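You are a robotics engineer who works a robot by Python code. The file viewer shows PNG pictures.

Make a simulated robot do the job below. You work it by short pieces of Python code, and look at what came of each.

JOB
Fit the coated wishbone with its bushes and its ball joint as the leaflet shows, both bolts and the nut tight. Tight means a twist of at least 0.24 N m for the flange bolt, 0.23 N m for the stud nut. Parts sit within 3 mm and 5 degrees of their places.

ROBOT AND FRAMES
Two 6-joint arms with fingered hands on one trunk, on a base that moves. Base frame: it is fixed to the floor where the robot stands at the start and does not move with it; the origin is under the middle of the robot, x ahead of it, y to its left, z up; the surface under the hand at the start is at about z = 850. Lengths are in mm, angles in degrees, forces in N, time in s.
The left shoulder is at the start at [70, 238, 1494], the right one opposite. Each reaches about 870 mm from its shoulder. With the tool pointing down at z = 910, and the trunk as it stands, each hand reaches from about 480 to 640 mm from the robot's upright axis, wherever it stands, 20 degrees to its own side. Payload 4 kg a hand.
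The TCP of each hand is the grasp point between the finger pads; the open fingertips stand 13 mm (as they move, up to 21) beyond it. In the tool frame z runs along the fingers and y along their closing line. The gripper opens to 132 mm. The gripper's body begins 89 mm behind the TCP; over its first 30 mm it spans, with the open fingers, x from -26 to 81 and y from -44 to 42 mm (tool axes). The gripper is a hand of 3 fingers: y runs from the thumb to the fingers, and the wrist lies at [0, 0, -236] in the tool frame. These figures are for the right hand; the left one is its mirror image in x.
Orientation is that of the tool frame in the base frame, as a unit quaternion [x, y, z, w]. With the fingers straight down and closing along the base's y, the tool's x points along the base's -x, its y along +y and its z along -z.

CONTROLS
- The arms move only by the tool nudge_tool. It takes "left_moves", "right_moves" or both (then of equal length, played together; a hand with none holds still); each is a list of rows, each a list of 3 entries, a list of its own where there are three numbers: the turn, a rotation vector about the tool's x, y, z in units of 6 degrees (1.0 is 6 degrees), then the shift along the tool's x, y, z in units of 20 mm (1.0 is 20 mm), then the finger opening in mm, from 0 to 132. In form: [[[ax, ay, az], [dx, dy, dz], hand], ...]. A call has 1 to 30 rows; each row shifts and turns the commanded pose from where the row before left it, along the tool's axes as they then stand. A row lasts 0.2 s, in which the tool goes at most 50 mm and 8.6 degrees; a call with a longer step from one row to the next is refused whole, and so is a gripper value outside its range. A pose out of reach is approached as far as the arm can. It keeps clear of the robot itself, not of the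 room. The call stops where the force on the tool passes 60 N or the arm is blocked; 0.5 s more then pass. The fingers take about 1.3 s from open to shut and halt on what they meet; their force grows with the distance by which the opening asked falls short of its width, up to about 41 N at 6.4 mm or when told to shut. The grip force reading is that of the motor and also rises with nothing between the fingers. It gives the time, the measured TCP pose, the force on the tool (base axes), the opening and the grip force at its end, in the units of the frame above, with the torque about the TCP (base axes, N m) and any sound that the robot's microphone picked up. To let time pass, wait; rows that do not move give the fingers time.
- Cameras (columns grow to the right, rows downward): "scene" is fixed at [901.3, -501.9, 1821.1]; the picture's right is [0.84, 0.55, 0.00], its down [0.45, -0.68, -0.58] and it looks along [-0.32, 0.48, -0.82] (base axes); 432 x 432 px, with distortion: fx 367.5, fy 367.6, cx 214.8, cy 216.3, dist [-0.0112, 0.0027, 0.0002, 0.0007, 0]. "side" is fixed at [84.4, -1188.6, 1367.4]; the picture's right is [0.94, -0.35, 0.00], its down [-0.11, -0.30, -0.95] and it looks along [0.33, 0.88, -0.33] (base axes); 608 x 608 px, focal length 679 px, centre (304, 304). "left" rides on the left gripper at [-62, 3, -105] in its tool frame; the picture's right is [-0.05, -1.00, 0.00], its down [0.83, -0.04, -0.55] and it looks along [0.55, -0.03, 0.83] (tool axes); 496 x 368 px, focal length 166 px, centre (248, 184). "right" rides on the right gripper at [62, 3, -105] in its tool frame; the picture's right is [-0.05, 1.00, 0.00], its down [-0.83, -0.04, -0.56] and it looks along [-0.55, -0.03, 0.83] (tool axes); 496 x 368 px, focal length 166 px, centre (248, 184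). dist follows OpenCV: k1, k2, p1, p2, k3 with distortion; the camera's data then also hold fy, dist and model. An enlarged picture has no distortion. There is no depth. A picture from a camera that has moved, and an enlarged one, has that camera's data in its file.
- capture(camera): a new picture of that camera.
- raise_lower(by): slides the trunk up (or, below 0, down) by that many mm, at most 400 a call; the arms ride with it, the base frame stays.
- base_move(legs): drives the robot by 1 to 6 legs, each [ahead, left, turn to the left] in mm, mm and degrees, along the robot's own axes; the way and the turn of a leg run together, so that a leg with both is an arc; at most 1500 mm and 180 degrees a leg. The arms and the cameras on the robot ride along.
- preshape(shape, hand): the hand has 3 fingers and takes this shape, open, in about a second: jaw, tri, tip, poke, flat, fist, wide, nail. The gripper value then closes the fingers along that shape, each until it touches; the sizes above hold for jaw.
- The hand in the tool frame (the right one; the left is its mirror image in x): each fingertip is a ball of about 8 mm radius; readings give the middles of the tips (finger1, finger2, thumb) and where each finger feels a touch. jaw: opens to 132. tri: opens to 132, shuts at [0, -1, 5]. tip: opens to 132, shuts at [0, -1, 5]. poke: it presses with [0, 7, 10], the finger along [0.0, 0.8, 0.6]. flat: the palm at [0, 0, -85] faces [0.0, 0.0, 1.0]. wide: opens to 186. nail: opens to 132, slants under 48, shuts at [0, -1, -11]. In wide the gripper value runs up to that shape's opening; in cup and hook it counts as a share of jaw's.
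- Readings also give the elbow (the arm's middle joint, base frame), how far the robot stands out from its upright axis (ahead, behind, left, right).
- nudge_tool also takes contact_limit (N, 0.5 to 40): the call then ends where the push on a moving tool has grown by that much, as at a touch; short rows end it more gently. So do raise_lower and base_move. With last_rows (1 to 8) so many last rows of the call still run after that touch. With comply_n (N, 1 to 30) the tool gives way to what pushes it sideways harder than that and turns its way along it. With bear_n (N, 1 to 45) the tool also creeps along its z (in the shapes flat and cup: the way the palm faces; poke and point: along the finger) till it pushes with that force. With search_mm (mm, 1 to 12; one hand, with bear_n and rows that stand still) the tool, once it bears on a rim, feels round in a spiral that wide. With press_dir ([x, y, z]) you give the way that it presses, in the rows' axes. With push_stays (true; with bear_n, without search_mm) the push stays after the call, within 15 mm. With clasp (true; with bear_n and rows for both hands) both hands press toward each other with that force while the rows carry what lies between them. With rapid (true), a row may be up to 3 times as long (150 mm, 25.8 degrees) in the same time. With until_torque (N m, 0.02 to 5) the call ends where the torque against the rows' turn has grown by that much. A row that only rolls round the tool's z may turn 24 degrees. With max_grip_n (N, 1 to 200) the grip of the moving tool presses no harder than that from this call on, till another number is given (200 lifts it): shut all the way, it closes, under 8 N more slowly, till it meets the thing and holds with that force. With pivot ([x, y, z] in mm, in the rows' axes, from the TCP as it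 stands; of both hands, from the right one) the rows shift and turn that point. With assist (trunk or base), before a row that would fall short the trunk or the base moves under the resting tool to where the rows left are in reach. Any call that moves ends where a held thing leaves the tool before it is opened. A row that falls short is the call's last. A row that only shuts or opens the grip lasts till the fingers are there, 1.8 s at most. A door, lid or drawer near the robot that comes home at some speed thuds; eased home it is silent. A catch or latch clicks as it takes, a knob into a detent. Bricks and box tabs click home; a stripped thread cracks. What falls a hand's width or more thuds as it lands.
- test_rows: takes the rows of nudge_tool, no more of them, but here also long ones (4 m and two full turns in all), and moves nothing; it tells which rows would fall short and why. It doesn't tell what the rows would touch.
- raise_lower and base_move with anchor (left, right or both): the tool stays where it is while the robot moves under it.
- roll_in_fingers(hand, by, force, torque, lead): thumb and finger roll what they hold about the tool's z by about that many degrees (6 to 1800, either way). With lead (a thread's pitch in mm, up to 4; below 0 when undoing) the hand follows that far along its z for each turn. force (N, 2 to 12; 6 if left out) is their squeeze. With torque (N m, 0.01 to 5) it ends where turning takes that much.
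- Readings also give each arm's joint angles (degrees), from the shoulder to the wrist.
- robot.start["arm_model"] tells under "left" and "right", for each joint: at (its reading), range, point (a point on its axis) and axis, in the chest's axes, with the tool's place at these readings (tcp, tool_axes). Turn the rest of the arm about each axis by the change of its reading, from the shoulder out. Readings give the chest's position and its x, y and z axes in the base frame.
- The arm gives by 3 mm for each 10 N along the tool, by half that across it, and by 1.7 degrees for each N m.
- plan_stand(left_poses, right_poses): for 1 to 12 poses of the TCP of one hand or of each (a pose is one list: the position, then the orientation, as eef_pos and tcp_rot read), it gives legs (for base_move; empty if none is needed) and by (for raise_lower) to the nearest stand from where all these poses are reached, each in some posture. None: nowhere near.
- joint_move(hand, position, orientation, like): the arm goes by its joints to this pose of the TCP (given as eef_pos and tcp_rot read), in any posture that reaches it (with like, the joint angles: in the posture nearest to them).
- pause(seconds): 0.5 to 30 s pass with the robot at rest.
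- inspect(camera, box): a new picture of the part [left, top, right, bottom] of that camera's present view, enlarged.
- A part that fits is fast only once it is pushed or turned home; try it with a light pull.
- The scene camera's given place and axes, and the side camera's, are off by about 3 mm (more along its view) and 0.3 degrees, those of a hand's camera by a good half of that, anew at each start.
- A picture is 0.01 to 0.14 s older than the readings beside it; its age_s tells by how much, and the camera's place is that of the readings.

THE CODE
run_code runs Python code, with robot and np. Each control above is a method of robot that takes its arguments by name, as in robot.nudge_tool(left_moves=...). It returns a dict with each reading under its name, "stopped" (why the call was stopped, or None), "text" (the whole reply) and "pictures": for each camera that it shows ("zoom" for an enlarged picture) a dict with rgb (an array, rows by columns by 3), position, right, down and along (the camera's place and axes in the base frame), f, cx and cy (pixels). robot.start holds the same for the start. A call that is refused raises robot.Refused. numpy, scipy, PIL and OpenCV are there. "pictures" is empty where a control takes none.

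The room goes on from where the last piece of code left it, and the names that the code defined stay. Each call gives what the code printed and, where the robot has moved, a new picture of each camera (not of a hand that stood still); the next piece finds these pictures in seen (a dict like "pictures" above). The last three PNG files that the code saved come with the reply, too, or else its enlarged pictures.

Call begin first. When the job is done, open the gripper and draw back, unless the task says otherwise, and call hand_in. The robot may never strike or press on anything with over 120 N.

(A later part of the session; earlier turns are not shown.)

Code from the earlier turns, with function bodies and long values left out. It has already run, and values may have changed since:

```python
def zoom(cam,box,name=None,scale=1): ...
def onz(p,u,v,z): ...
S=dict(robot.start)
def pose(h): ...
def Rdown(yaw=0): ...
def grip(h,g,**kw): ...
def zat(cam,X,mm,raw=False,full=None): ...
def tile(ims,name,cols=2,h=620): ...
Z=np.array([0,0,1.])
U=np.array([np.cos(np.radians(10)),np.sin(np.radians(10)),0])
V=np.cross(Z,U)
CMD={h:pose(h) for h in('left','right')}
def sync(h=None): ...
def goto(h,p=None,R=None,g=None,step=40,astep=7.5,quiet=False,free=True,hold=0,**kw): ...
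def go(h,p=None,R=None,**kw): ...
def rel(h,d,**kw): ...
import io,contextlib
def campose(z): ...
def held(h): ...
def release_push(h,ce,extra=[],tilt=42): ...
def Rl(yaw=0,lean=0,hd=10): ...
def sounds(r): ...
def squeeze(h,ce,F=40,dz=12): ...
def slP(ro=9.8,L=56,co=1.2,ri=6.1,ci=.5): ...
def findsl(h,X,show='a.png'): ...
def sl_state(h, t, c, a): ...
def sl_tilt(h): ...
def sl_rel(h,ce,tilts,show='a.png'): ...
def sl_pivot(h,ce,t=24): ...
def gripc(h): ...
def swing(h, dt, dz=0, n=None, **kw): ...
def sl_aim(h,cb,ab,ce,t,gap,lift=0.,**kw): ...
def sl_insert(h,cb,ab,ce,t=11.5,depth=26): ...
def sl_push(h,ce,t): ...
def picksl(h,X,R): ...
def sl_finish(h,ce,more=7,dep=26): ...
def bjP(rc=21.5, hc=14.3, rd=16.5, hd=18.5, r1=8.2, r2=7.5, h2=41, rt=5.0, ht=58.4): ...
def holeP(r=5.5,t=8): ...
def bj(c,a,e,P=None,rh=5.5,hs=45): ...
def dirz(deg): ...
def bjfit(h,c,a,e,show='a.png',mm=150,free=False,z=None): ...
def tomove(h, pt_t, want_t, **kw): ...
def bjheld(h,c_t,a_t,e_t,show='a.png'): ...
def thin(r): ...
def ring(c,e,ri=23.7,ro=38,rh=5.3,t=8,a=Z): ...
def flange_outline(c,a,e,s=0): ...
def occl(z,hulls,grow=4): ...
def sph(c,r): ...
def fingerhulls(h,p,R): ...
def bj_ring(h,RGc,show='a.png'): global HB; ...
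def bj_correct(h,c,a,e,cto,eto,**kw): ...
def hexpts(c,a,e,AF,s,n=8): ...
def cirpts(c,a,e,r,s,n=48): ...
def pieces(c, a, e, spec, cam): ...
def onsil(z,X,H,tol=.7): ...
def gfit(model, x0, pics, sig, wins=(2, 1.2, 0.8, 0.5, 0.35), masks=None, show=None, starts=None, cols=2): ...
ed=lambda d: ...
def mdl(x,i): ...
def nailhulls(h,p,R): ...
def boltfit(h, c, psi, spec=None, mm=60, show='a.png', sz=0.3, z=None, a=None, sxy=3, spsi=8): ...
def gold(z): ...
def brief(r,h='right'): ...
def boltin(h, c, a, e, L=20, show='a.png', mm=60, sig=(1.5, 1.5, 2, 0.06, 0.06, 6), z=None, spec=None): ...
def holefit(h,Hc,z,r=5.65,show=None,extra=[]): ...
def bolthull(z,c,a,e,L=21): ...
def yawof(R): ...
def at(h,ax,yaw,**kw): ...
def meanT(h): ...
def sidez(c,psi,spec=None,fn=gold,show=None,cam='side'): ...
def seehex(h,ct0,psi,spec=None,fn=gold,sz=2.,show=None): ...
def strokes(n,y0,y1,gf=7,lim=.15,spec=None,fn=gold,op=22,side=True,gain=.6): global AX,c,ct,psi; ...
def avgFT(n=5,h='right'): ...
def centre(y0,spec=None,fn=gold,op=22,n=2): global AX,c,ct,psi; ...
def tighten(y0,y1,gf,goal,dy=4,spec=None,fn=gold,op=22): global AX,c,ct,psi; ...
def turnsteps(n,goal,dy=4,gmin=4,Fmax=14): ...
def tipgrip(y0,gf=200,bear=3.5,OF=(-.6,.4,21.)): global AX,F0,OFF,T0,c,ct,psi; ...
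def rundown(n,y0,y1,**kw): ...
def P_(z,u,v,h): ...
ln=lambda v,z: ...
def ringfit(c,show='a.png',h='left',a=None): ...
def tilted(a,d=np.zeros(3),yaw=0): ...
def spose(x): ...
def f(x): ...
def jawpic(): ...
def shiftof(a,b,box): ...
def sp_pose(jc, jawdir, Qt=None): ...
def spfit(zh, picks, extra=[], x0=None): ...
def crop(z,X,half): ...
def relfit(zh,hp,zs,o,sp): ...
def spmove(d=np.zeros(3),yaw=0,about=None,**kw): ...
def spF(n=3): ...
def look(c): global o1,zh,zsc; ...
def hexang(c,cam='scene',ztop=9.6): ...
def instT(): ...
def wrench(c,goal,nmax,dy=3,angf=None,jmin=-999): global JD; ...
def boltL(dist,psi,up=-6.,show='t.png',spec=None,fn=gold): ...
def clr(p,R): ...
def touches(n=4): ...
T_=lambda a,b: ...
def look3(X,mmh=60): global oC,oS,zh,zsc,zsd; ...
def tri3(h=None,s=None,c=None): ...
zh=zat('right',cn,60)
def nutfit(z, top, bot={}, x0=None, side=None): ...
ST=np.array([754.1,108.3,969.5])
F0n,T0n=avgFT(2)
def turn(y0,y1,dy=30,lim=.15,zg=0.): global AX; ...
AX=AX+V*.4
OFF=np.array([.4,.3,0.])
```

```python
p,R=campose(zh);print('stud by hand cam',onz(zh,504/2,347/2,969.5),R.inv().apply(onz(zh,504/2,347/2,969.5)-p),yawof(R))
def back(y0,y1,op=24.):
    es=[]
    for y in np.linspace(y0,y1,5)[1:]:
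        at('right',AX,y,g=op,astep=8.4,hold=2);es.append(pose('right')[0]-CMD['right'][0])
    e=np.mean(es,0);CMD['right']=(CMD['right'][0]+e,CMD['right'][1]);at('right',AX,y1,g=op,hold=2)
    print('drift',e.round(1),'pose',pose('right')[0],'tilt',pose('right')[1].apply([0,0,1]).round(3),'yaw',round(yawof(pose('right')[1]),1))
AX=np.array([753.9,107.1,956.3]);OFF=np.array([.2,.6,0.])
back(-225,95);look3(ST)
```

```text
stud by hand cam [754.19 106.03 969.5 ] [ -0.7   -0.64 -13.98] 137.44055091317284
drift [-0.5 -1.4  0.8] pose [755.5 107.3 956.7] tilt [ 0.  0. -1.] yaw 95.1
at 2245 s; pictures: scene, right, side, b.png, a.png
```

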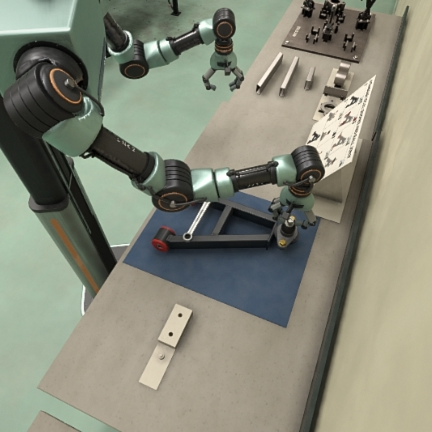

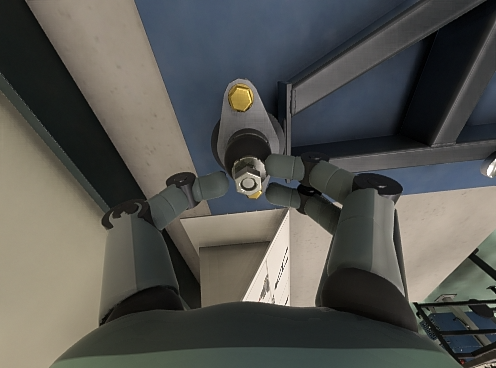

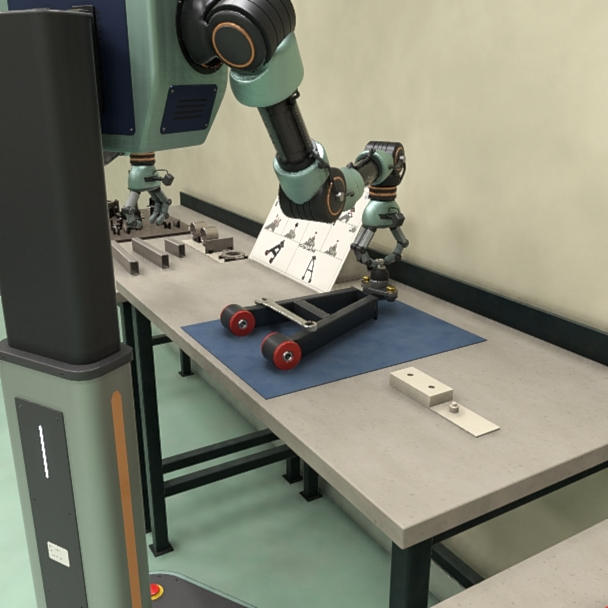

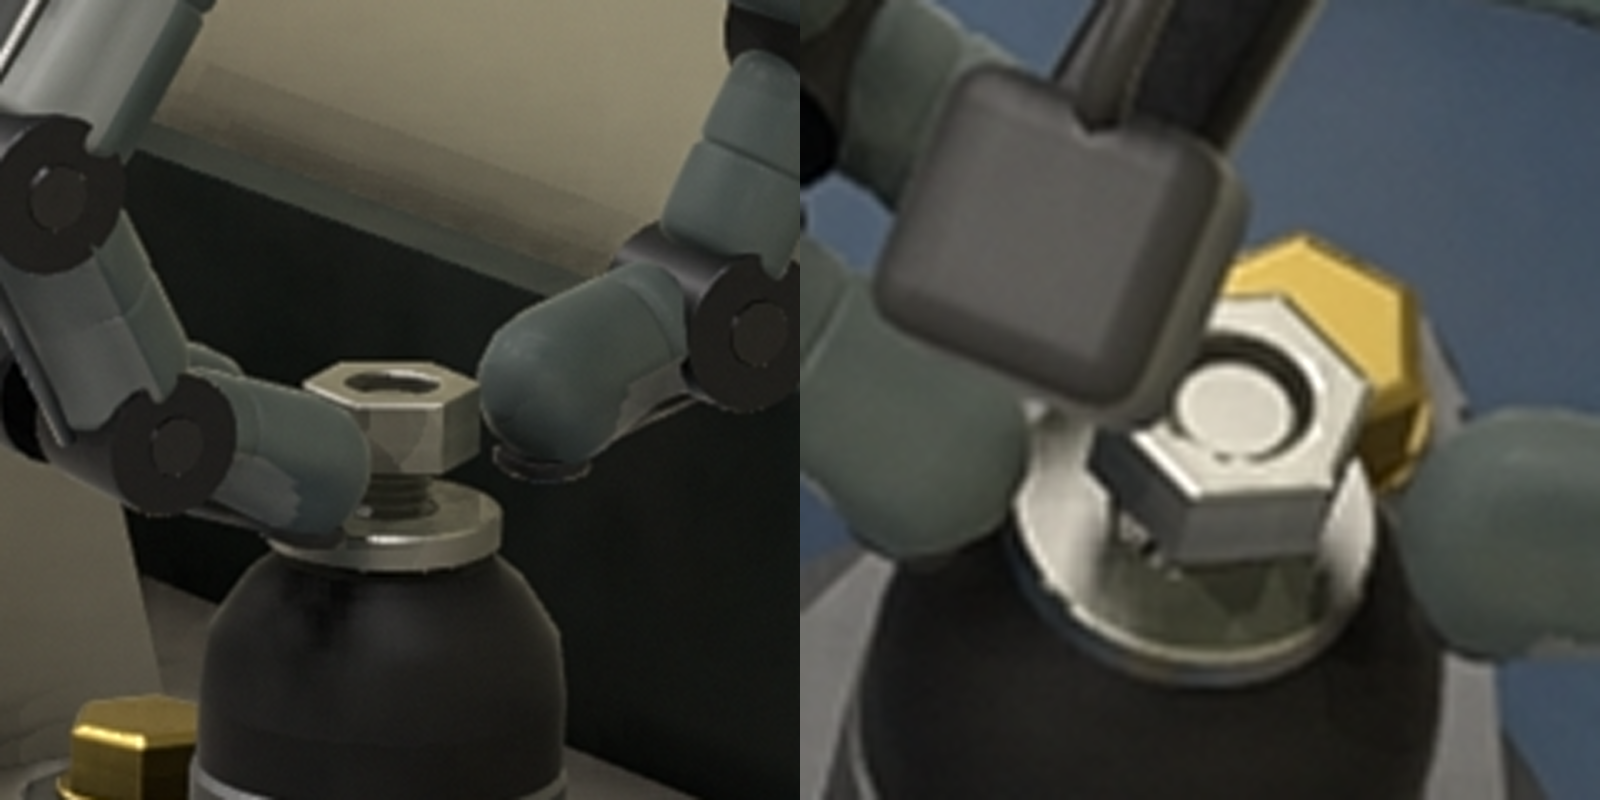

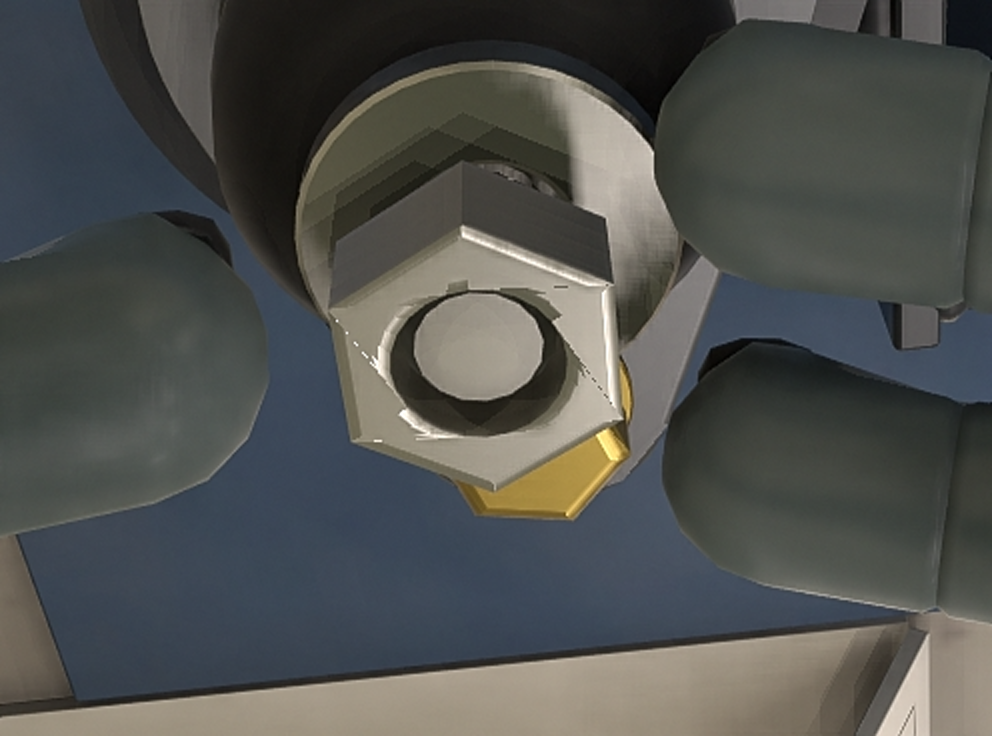

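```python
def studfit(show=None):
    p,R=pose('right');z=zat('right',np.r_[p[:2],969.5],60);p,R=campose(z);c0=np.r_[(p+R.apply(OFF))[:2],969.5]
    with contextlib.redirect_stdout(io.StringIO()) as o:
        x=gfit(lambda x,i:(np.r_[x[:2],969.5],Z,U,[('c',3.85,-.01,0)]),c0[:2],[z],[3,3],wins=(1.2,.7,.4),starts=[np.r_[i,j] for i,j in((0,0),(1.2,0),(-1.2,0),(0,1.2),(0,-1.2))],show=show)
    c=np.r_[x,969.5];return c,R.inv().apply(c-p),o.getvalue().strip()
p,R=campose(zh);print(R.inv().apply(onz(zh,479/2,346/2,969.5)-p))
print(studfit('t.png'))
```

```text
[  1.21   0.95 -12.6 ]
(array([754.17, 106.94, 969.5 ]), array([  1.09,   0.91, -12.6 ]), 'score 0.75 [(0.12, 100)]')
at 2245 s; pictures: t.png
```

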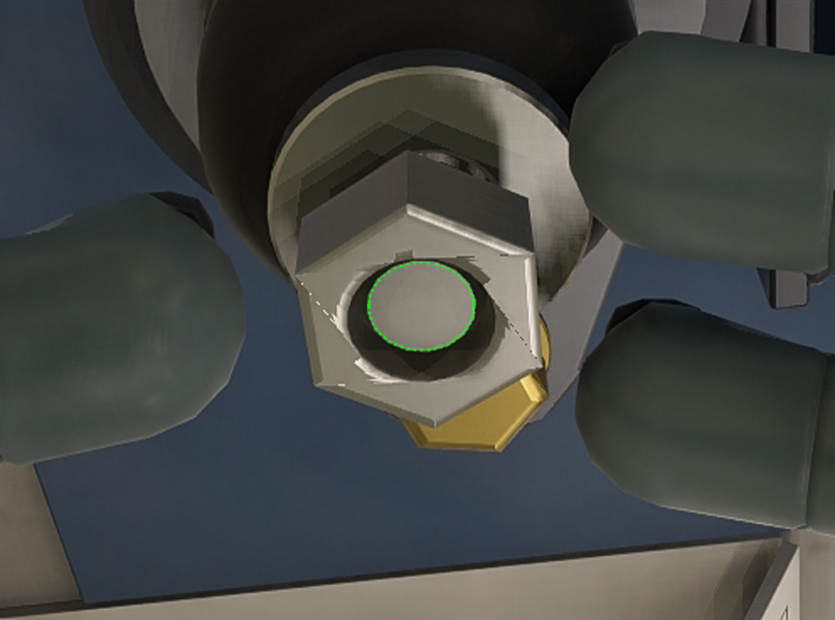

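```python
AX=np.array([754.1,106.7,956.6]);at('right',AX,93,g=22.,hold=1)
grip('right',0.,max_grip_n=4);print(S.get('right_touch'),S['right_mean force'])
yN=turn(93,-207,dy=50,zg=.15)
grip('right',24.);print(AX)
AX[2]=956.5
back(-207,93);print(studfit());look3(ST)
```

```text
[[6.6, 8.1, -11.1], [-5.8, 7.5, -11.0], [1.3, -8.0, -12.5]] [-0.53, 0.06, 0.24]
2249 yaw 43 z 957.7 F [-0.4 -0.7  0.3] T [-0.03 -0.08  0.  ] gap 7.3 [[6.0, 7.4, -9.7], [-6.0, 6.8, -10.9], [0.6, -8.1, -12.4]]  
2252 yaw -7 z 956.2 F [-0.8  0.4  0.5] T [-0.03 -0.05 -0.02] gap 7.4 [[6.6, 7.8, -9.8], [-5.0, 5.9, -11.3], [1.3, -7.9, -12.0]]  
2254 yaw -57 z 956.1 F [-1.2  0.6  0.6] T [-0.03 -0.06 -0.01] gap 7.5 [[6.6, 8.2, -10.0], [-5.8, 7.2, -9.7], [0.8, -7.9, -11.8]]  
2257 yaw -107 z 957.2 F [-0.6  1.3 -0. ] T [-0.02 -0.06 -0.02] gap 7.6 [[6.1, 7.8, -9.5], [-6.1, 7.3, -9.7], [0.9, -7.6, -12.0]]  
2260 yaw -157 z 956.6 F [-0.7  1.5  0.2] T [-0.03 -0.06  0.  ] gap 7.0 [[6.9, 8.2, -10.3], [-5.6, 6.9, -10.7], [0.5, -7.3, -12.5]]  
2262 yaw -207 z 956.9 F [-0.1 -1.2  0.1] T [-0.04 -0.02 -0.02] gap 7.4 [[5.8, 9.0, -11.9], [-6.1, 6.8, -9.4], [0.8, -6.7, -11.6]]  
[754.1 106.7 954.7]
drift [0.2 0.1 2.2] pose [755.6 107.9 956.9] tilt [ 0.01  0.   -1.  ] yaw 92.8
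(array([753.6 , 106.31, 969.5 ]), array([  1.56,   1.69, -11.92]), 'score 0.76 [(0.12, 100)]')
at 2273 s; pictures: scene, side, b.png, a.png
```

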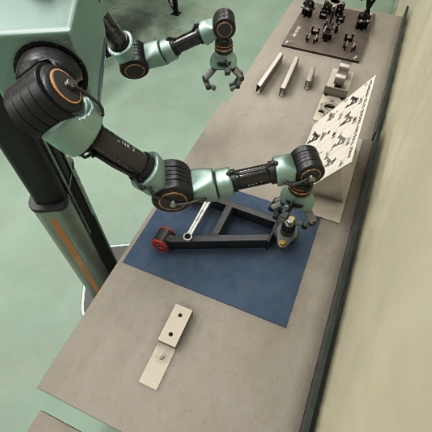

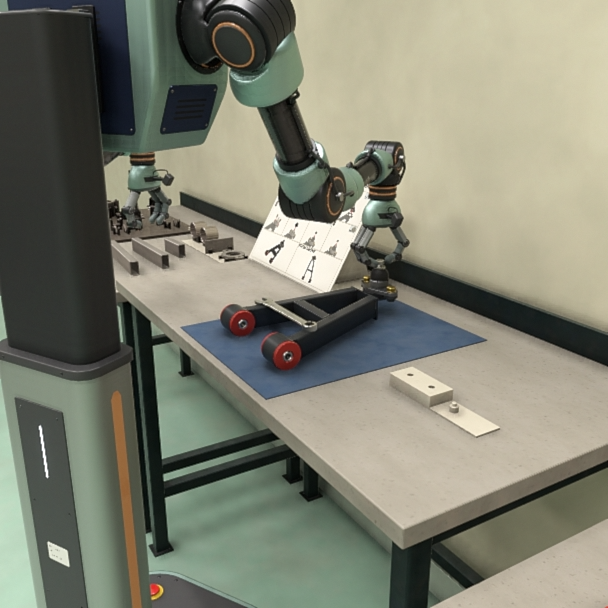

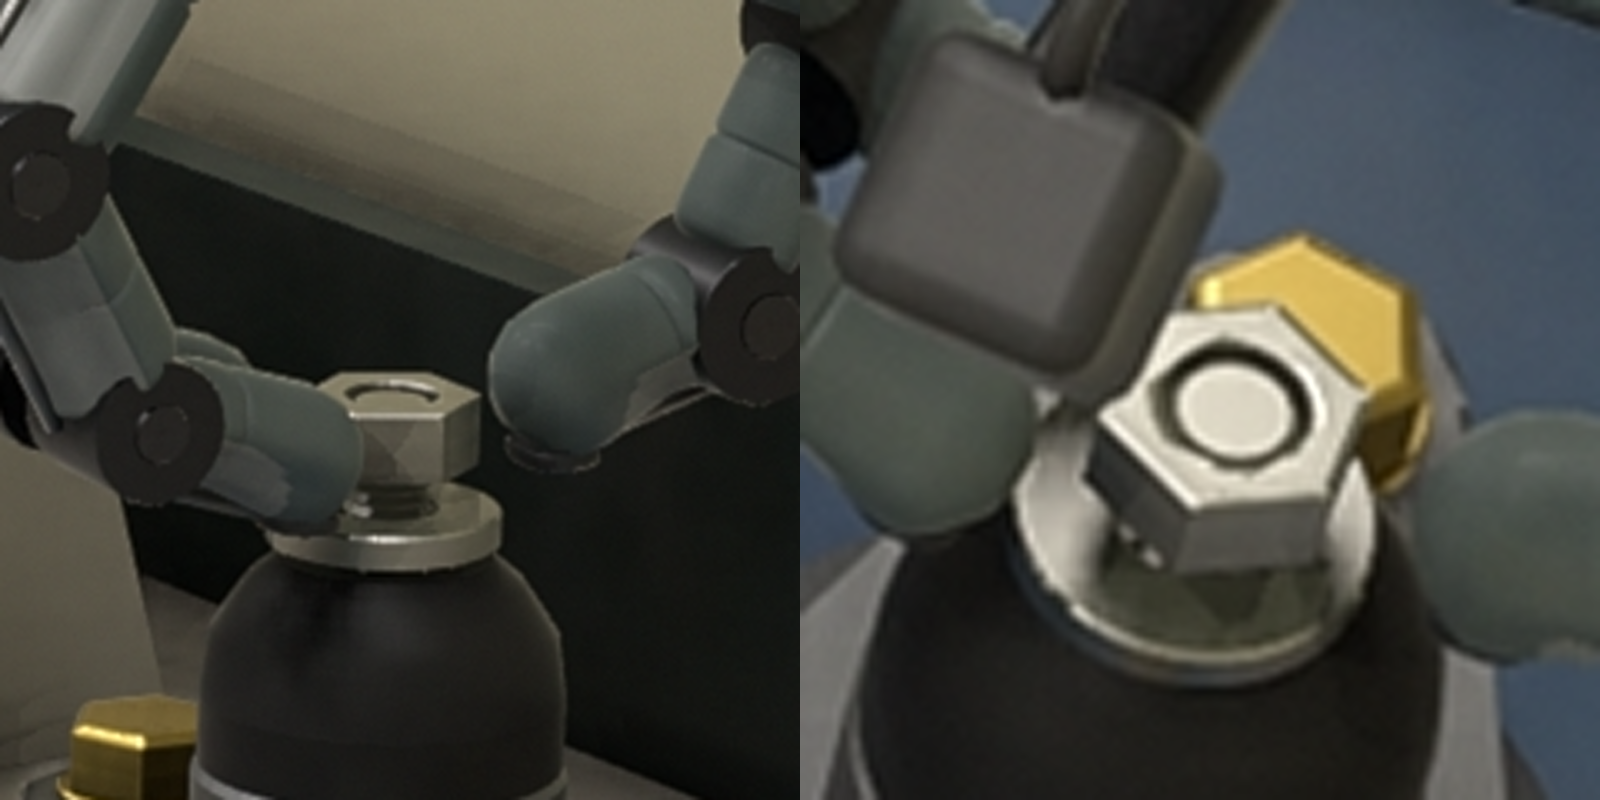

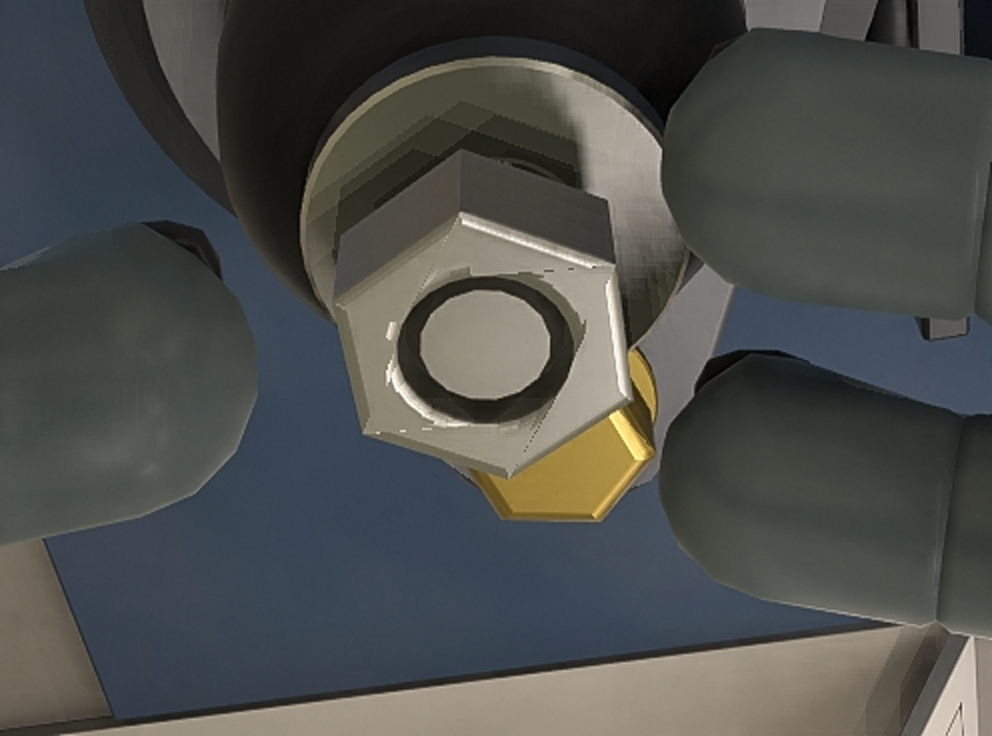

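```python
def nstroke(z0,y0=97,y1=-207,gf=4,zg=.1,n=6):
    global AX
    AX[2]=z0;at('right',AX,y0,g=24.,hold=2)
    c,ct,sc=studfit();d=CMD['right'][1].apply((ct-OFF)*[1,1,0]);print('stud',ct.round(1),sc)
    if np.linalg.norm(d)<3: AX=AX+.5*d
    at('right',AX,y0,g=22.,hold=1)
    grip('right',0.,max_grip_n=gf)
    y=turn(y0,y1,dy=(y0-y1)/n,zg=zg)
    grip('right',24.);AX[2]=z0+.5
    back(y,y0);return y
for i in range(2):
    y=nstroke(956.)
    look3(ST)
    if y>-200: break
```

```text
stud [  1.    1.  -12.6] score 0.79 [(0.12, 100)]
2279 yaw 46.333333333333336 z 957.1 F [-2.6 -0.3  0.4] T [-0.05 -0.06 -0.02] gap 6.2 [[6.4, 6.2, -9.7], [-7.1, 8.1, -10.7], [0.9, -7.8, -12.0]]  
2282 yaw -4.333333333333329 z 956.2 F [-1.8  2.3  0.6] T [-0.05 -0.04  0.01] gap 6.0 [[5.7, 6.2, -9.4], [-7.4, 7.2, -11.4], [1.4, -7.7, -12.3]]  
2284 yaw -54.99999999999999 z 955.3 F [-0.9  2.9 -0.1] T [-0.07 -0.06 -0.01] gap 6.3 [[5.9, 6.4, -9.1], [-6.0, 6.8, -10.9], [0.5, -7.8, -11.9]]  
2287 yaw -105.66666666666666 z 955.9 F [ 1.8  2.  -0.1] T [-0.08 -0.02 -0.01] gap 6.3 [[6.4, 5.7, -9.8], [-5.9, 7.6, -10.8], [1.6, -7.6, -12.3]]  
2290 yaw -156.33333333333331 z 955.6 F [2.5 0.4 0.4] T [ 0.   -0.04  0.01] gap 5.8 [[6.2, 5.6, -9.0], [-5.7, 7.2, -10.6], [1.0, -7.9, -12.5]]  
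2292 yaw -206.99999999999997 z 955.6 F [ 0.5 -1.5  0.3] T [-0.04 -0.02  0.04] gap 5.7 [[6.3, 6.1, -10.5], [-7.1, 6.3, -11.1], [0.5, -8.4, -12.5]]  
drift [-0.6  0.6  1.1] pose [755.1 107.6 957.7] tilt [ 0.  0. -1.] yaw 96.6
stud [  0.1   1.5 -11.5] score 0.66 [(0.12, 100)]
2311 yaw 46.333333333333336 z 956.1 F [-0.6  0.6  0.3] T [-0.03 -0.02  0.01] gap 7.3 [[6.0, 8.2, -11.6], [-5.9, 6.2, -11.3], [0.3, -6.6, -11.9]]  
2313 yaw -4.333333333333329 z 956.0 F [-0.7  1.4  0.1] T [-0.06 -0.1  -0.02] gap 7.3 [[5.6, 8.7, -11.0], [-5.8, 7.4, -10.2], [0.1, -7.8, -12.8]]  
2316 yaw -54.99999999999999 z 955.8 F [-0.4  1.4  0.6] T [-0.06 -0.02 -0.02] gap 7.1 [[6.2, 9.0, -9.8], [-5.9, 6.7, -10.1], [1.1, -7.1, -12.2]]  
2319 yaw -105.66666666666666 z 956.6 F [-0.5  1.5  0.1] T [-0.03 -0.04  0.01] gap 7.2 [[6.2, 7.8, -9.8], [-5.4, 7.2, -10.2], [0.2, -7.9, -12.1]]  
2322 yaw -156.33333333333331 z 956.1 F [-0.5  1.3  0.2] T [-0.01 -0.04  0.02] gap 6.6 [[6.4, 8.8, -9.9], [-6.2, 6.9, -10.7], [1.7, -7.9, -12.2]]  
2324 yaw -206.99999999999997 z 956.2 F [1.  1.9 0.5] T [-0.03 -0.02  0.01] gap 6.3 [[5.7, 7.5, -9.8], [-5.7, 7.3, -10.2], [1.5, -7.9, -11.2]]  
drift [0.6 0.1 1.4] pose [754.4 106.  956.5] tilt [-0.  0. -1.] yaw 96.5
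at 2336 s; pictures: scene, right, side, b.png, a.png
```

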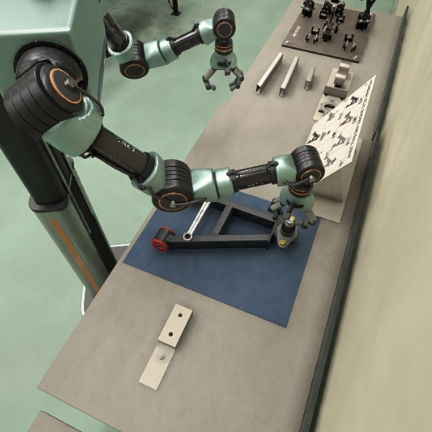

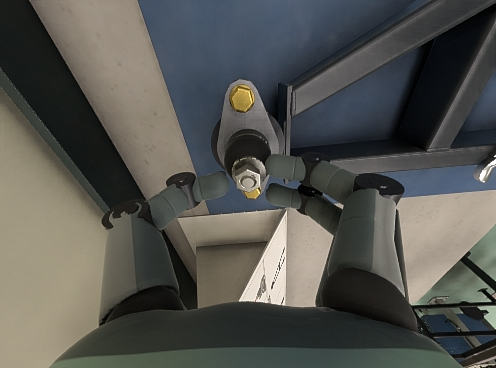

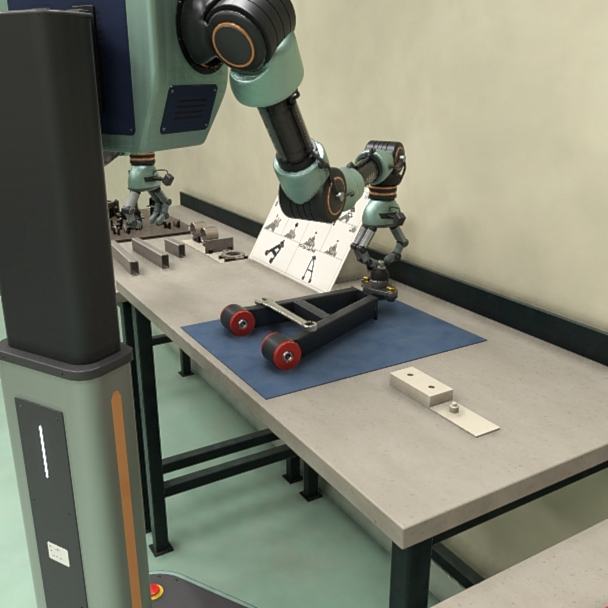

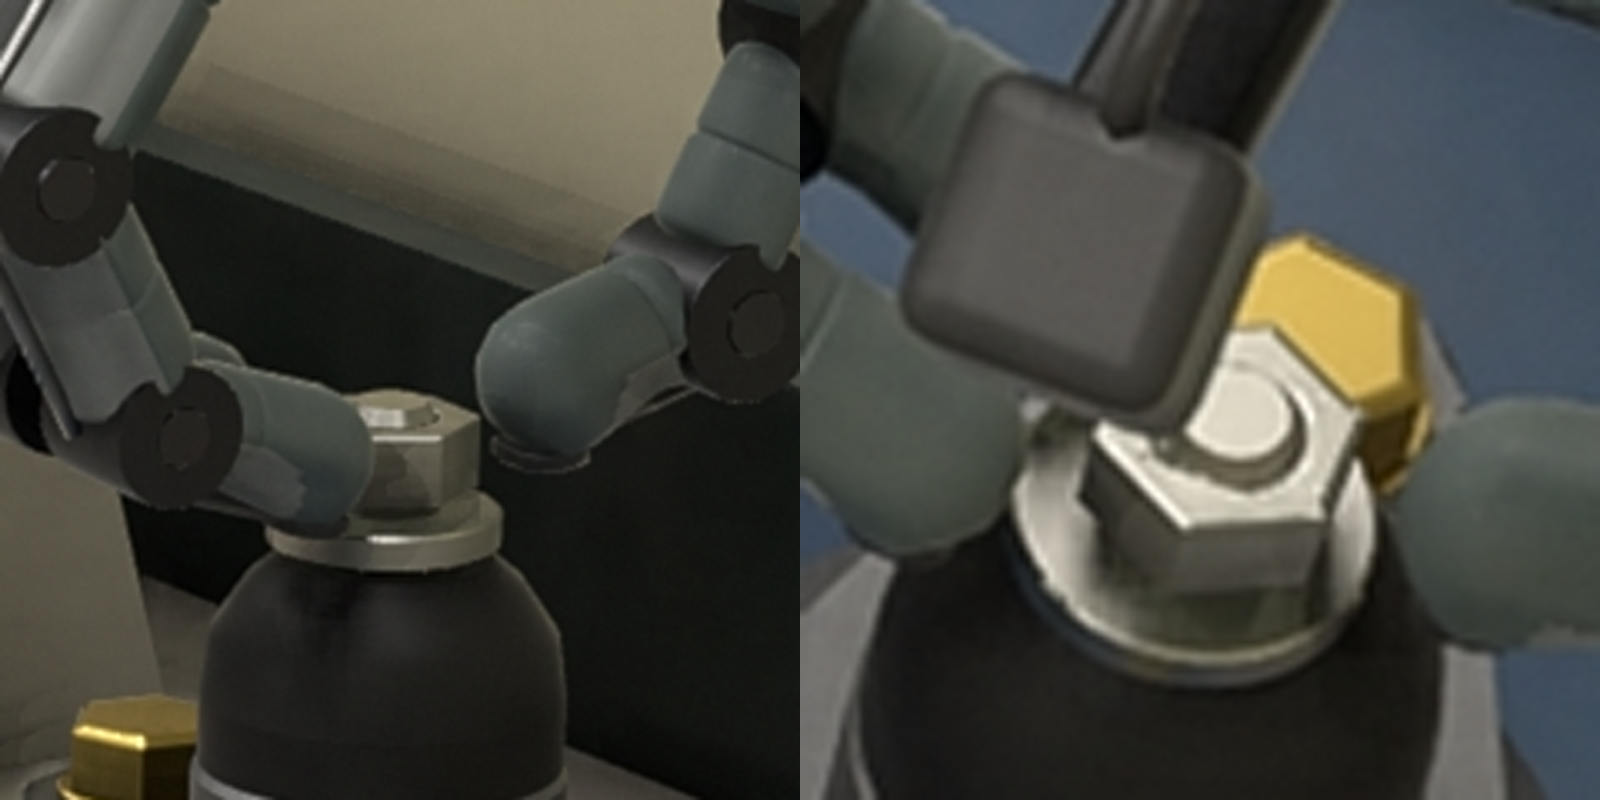

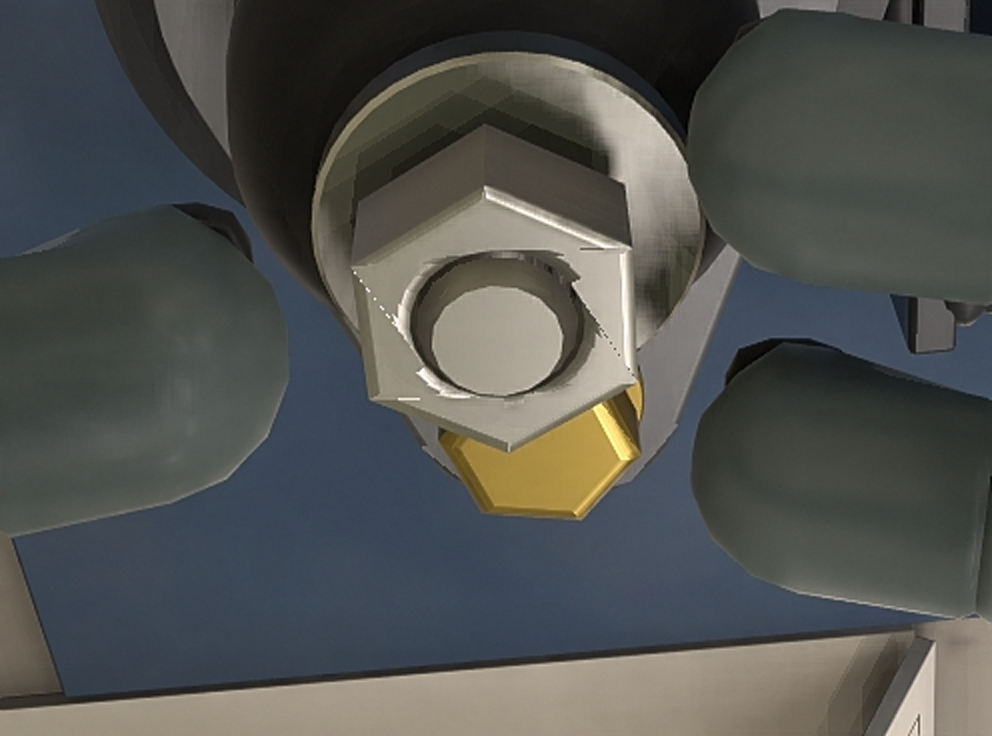

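```python
y=nstroke(955.2)
look3(ST)
```

```text
stud [  0.3   0.9 -13.3] score 0.8 [(0.1, 100)]
2342 yaw 46.333333333333336 z 956.4 F [-0.5  0.7  0.2] T [-0.04 -0.04  0.01] gap 7.1 [[6.0, 6.5, -9.9], [-5.5, 7.0, -9.2], [1.1, -8.8, -12.2]]  
2344 yaw -4.333333333333329 z 955.2 F [-0.6  2.   0.5] T [-0.02 -0.04 -0.02] gap 6.7 [[5.9, 6.1, -9.8], [-7.1, 6.8, -8.8], [0.6, -7.8, -12.3]]  
2347 yaw -54.99999999999999 z 955.3 F [0.8 4.1 0.2] T [-0.1  -0.06  0.  ] gap 6.4 [[6.0, 6.4, -10.6], [-6.3, 7.5, -8.8], [1.4, -8.0, -10.8]]  
2349 yaw -105.66666666666666 z 955.4 F [3.1 3.4 0.3] T [-0.04 -0.05  0.02] gap 6.3 [[5.8, 6.5, -10.8], [-6.1, 6.3, -7.2], [1.2, -8.0, -11.4]]  
2352 yaw -156.33333333333331 z 955.8 F [2.2 2.1 0.6] T [-0.06 -0.04  0.01] gap 6.3 [[6.6, 6.2, -9.9], [-6.5, 6.5, -6.8], [1.0, -7.7, -11.0]]  
2355 yaw -206.99999999999997 z 954.5 F [2.6 0.8 0.1] T [-0.06 -0.04  0.01] gap 6.3 [[6.2, 7.0, -9.9], [-7.7, 6.4, -7.8], [1.3, -7.5, -11.5]]  
drift [0.6 0.1 1.8] pose [753.3 106.8 955.8] tilt [-0.  0. -1.] yaw 96.6
at 2367 s; pictures: scene, side, b.png, a.png
```

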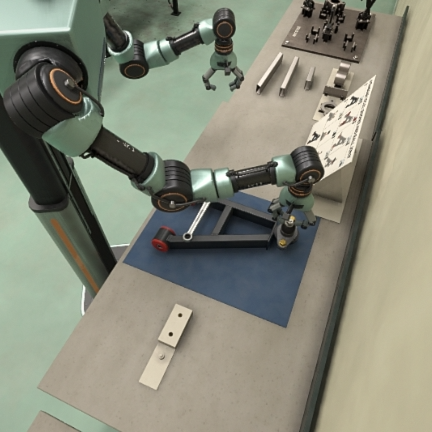

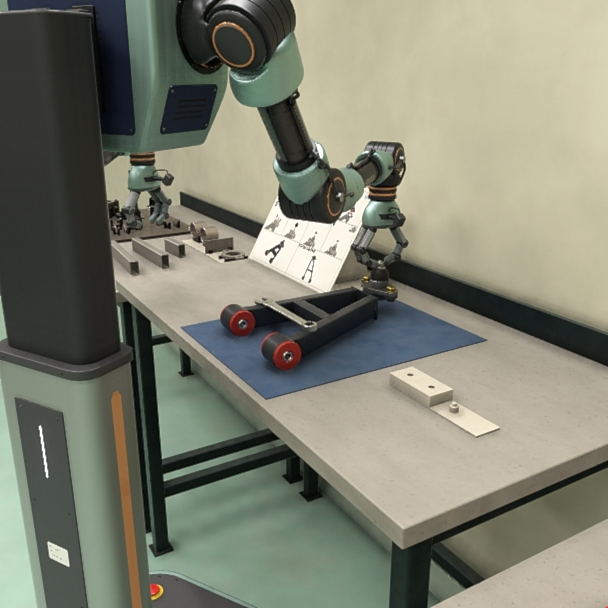

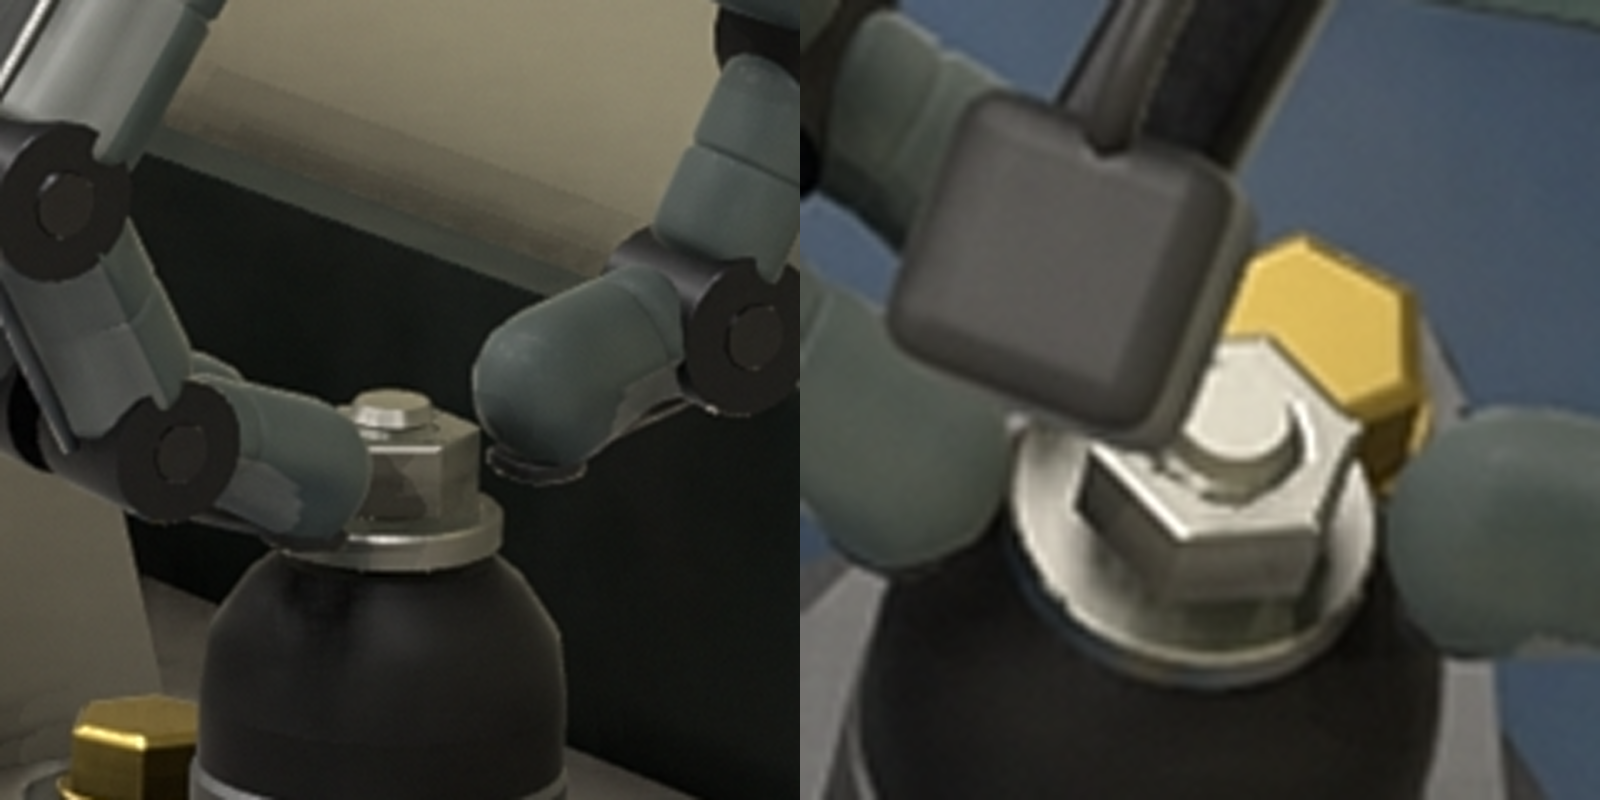

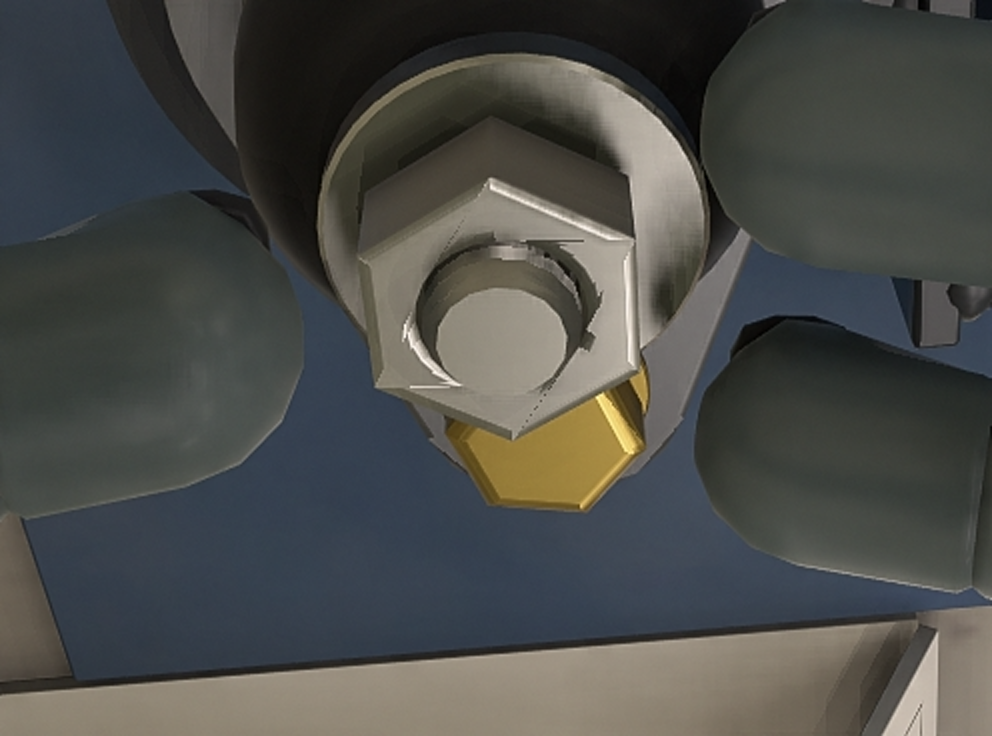

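```python
AX=AX+U*.4+V*.7;AX[2]=954.6;at('right',AX,97,g=22.,hold=2);print(studfit(),pose('right')[0])
grip('right',0.,max_grip_n=5);print(S.get('right_touch'),S['right_mean force'])
ims=[];y=97
for i in range(10):
    y1=turn(y,y-30,dy=30,lim=.12,zg=.1);y=y1
    ims.append(zoom('right',[207,150,290,212])['rgb'])
    if S['right_ft_torque'][2]>.09 and avgFT(2)[1][2]>.07: break
tile(ims,'t.png',cols=4,h=300)
```

```text
(array([754.56, 106.43, 969.5 ]), array([  1.2 ,   0.66, -14.01]), 'score 0.68 [(0.12, 100)]') [754.  107.2 953.5]
[[5.7, 9.3, -9.7], [-4.6, 6.4, -10.9], [0.5, -7.0, -11.2]] [-0.43, -0.27, -0.03]
2371 yaw 67 z 953.5 F [-0.7  1.2  0.3] T [-0.03 -0.06  0.  ] gap 8.5 [[5.9, 8.3, -9.9], [-6.4, 4.4, -6.9], [-0.7, -8.4, -11.3]]  
2372 yaw 37 z 953.9 F [1.4 2.3 0.4] T [-0.01 -0.02  0.  ] gap 7.6 [[6.2, 8.5, -8.8], [-6.9, 4.7, -4.5], [-0.1, -7.6, -11.3]]  
2374 yaw 7 z 953.6 F [2.6 0.8 0.8] T [-0.02 -0.02 -0.05] gap 7.6 [[6.3, 7.6, -6.6], [-6.8, 5.4, -4.3], [-0.7, -8.1, -10.8]]  
2376 yaw -23 z 953.5 F [2.8 0.5 0.4] T [-0.03 -0.05  0.02] gap 7.6 [[6.6, 8.1, -8.0], [-6.2, 5.5, -5.1], [0.2, -7.5, -10.8]]  
2378 yaw -53 z 953.9 F [2.7 0.5 0.1] T [-0.05 -0.04  0.02] gap 7.6 [[5.5, 8.2, -7.0], [-6.5, 5.9, -5.2], [0.5, -8.4, -11.7]]  
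2380 yaw -83 z 953.9 F [ 3.1 -0.6  0.2] T [-0.04 -0.02 -0.03] gap 7.7 [[7.5, 7.1, -6.0], [-7.0, 5.8, -5.0], [0.5, -7.7, -11.2]]  
2382 yaw -113 z 954.3 F [ 0.8 -1.  -0.2] T [-0.04  0.    0.01] gap 7.2 [[6.6, 7.5, -4.5], [-7.7, 4.9, -4.6], [0.8, -7.6, -11.5]]  
2384 yaw -143 z 954.2 F [-0.3 -1.   0.4] T [-0.04 -0.01  0.02] gap 7.3 [[8.2, 7.4, -4.6], [-7.1, 6.0, -4.8], [-0.1, -8.1, -8.6]]  
2386 yaw -173 z 952.5 F [ 2.5 -0.7  0.2] T [ 0.01 -0.02  0.08] gap 7.7 [[8.1, 6.3, -4.1], [-7.0, 6.0, -5.0], [1.0, -8.0, -10.2]]
at 2387 s; pictures: scene, right, side, t.png
```

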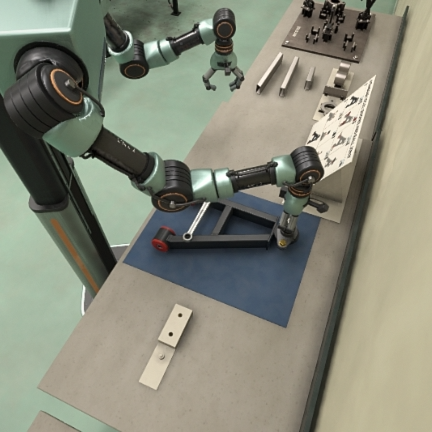

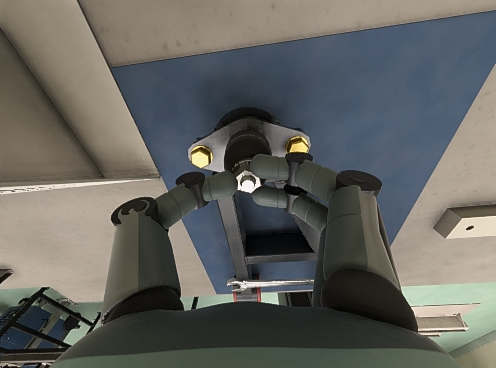

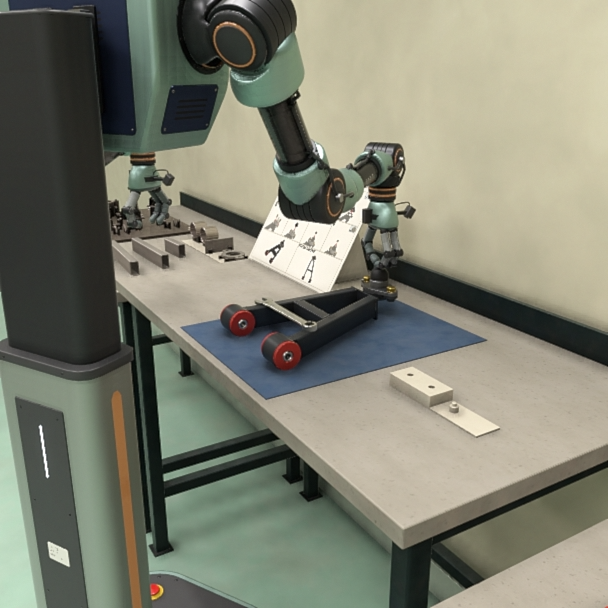

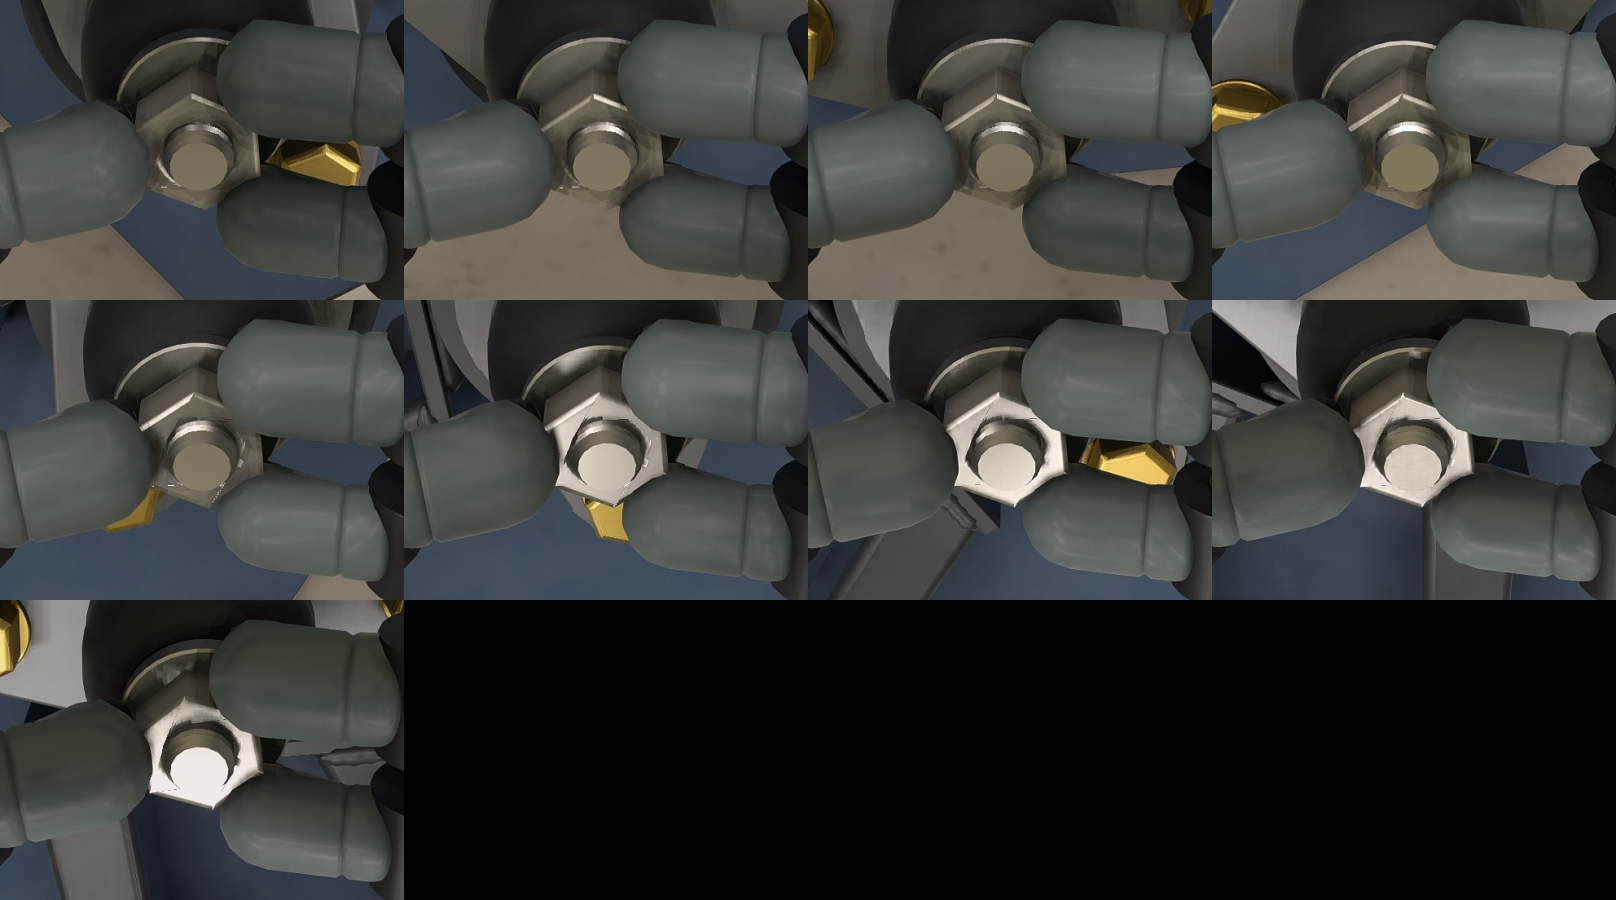

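```python
grip('right',28.)
sync('right');rel('right',[0,0,35],contact_limit=3,step=8,quiet=True)
go('right',CMD['right'][0],Rdown(-95),quiet=True)
look3(ST-Z*6)
print(pose('right')[0])
```

```text
[753.9 108.8 989.3]
at 2393 s; pictures: scene, right, side, b.png, a.png
```

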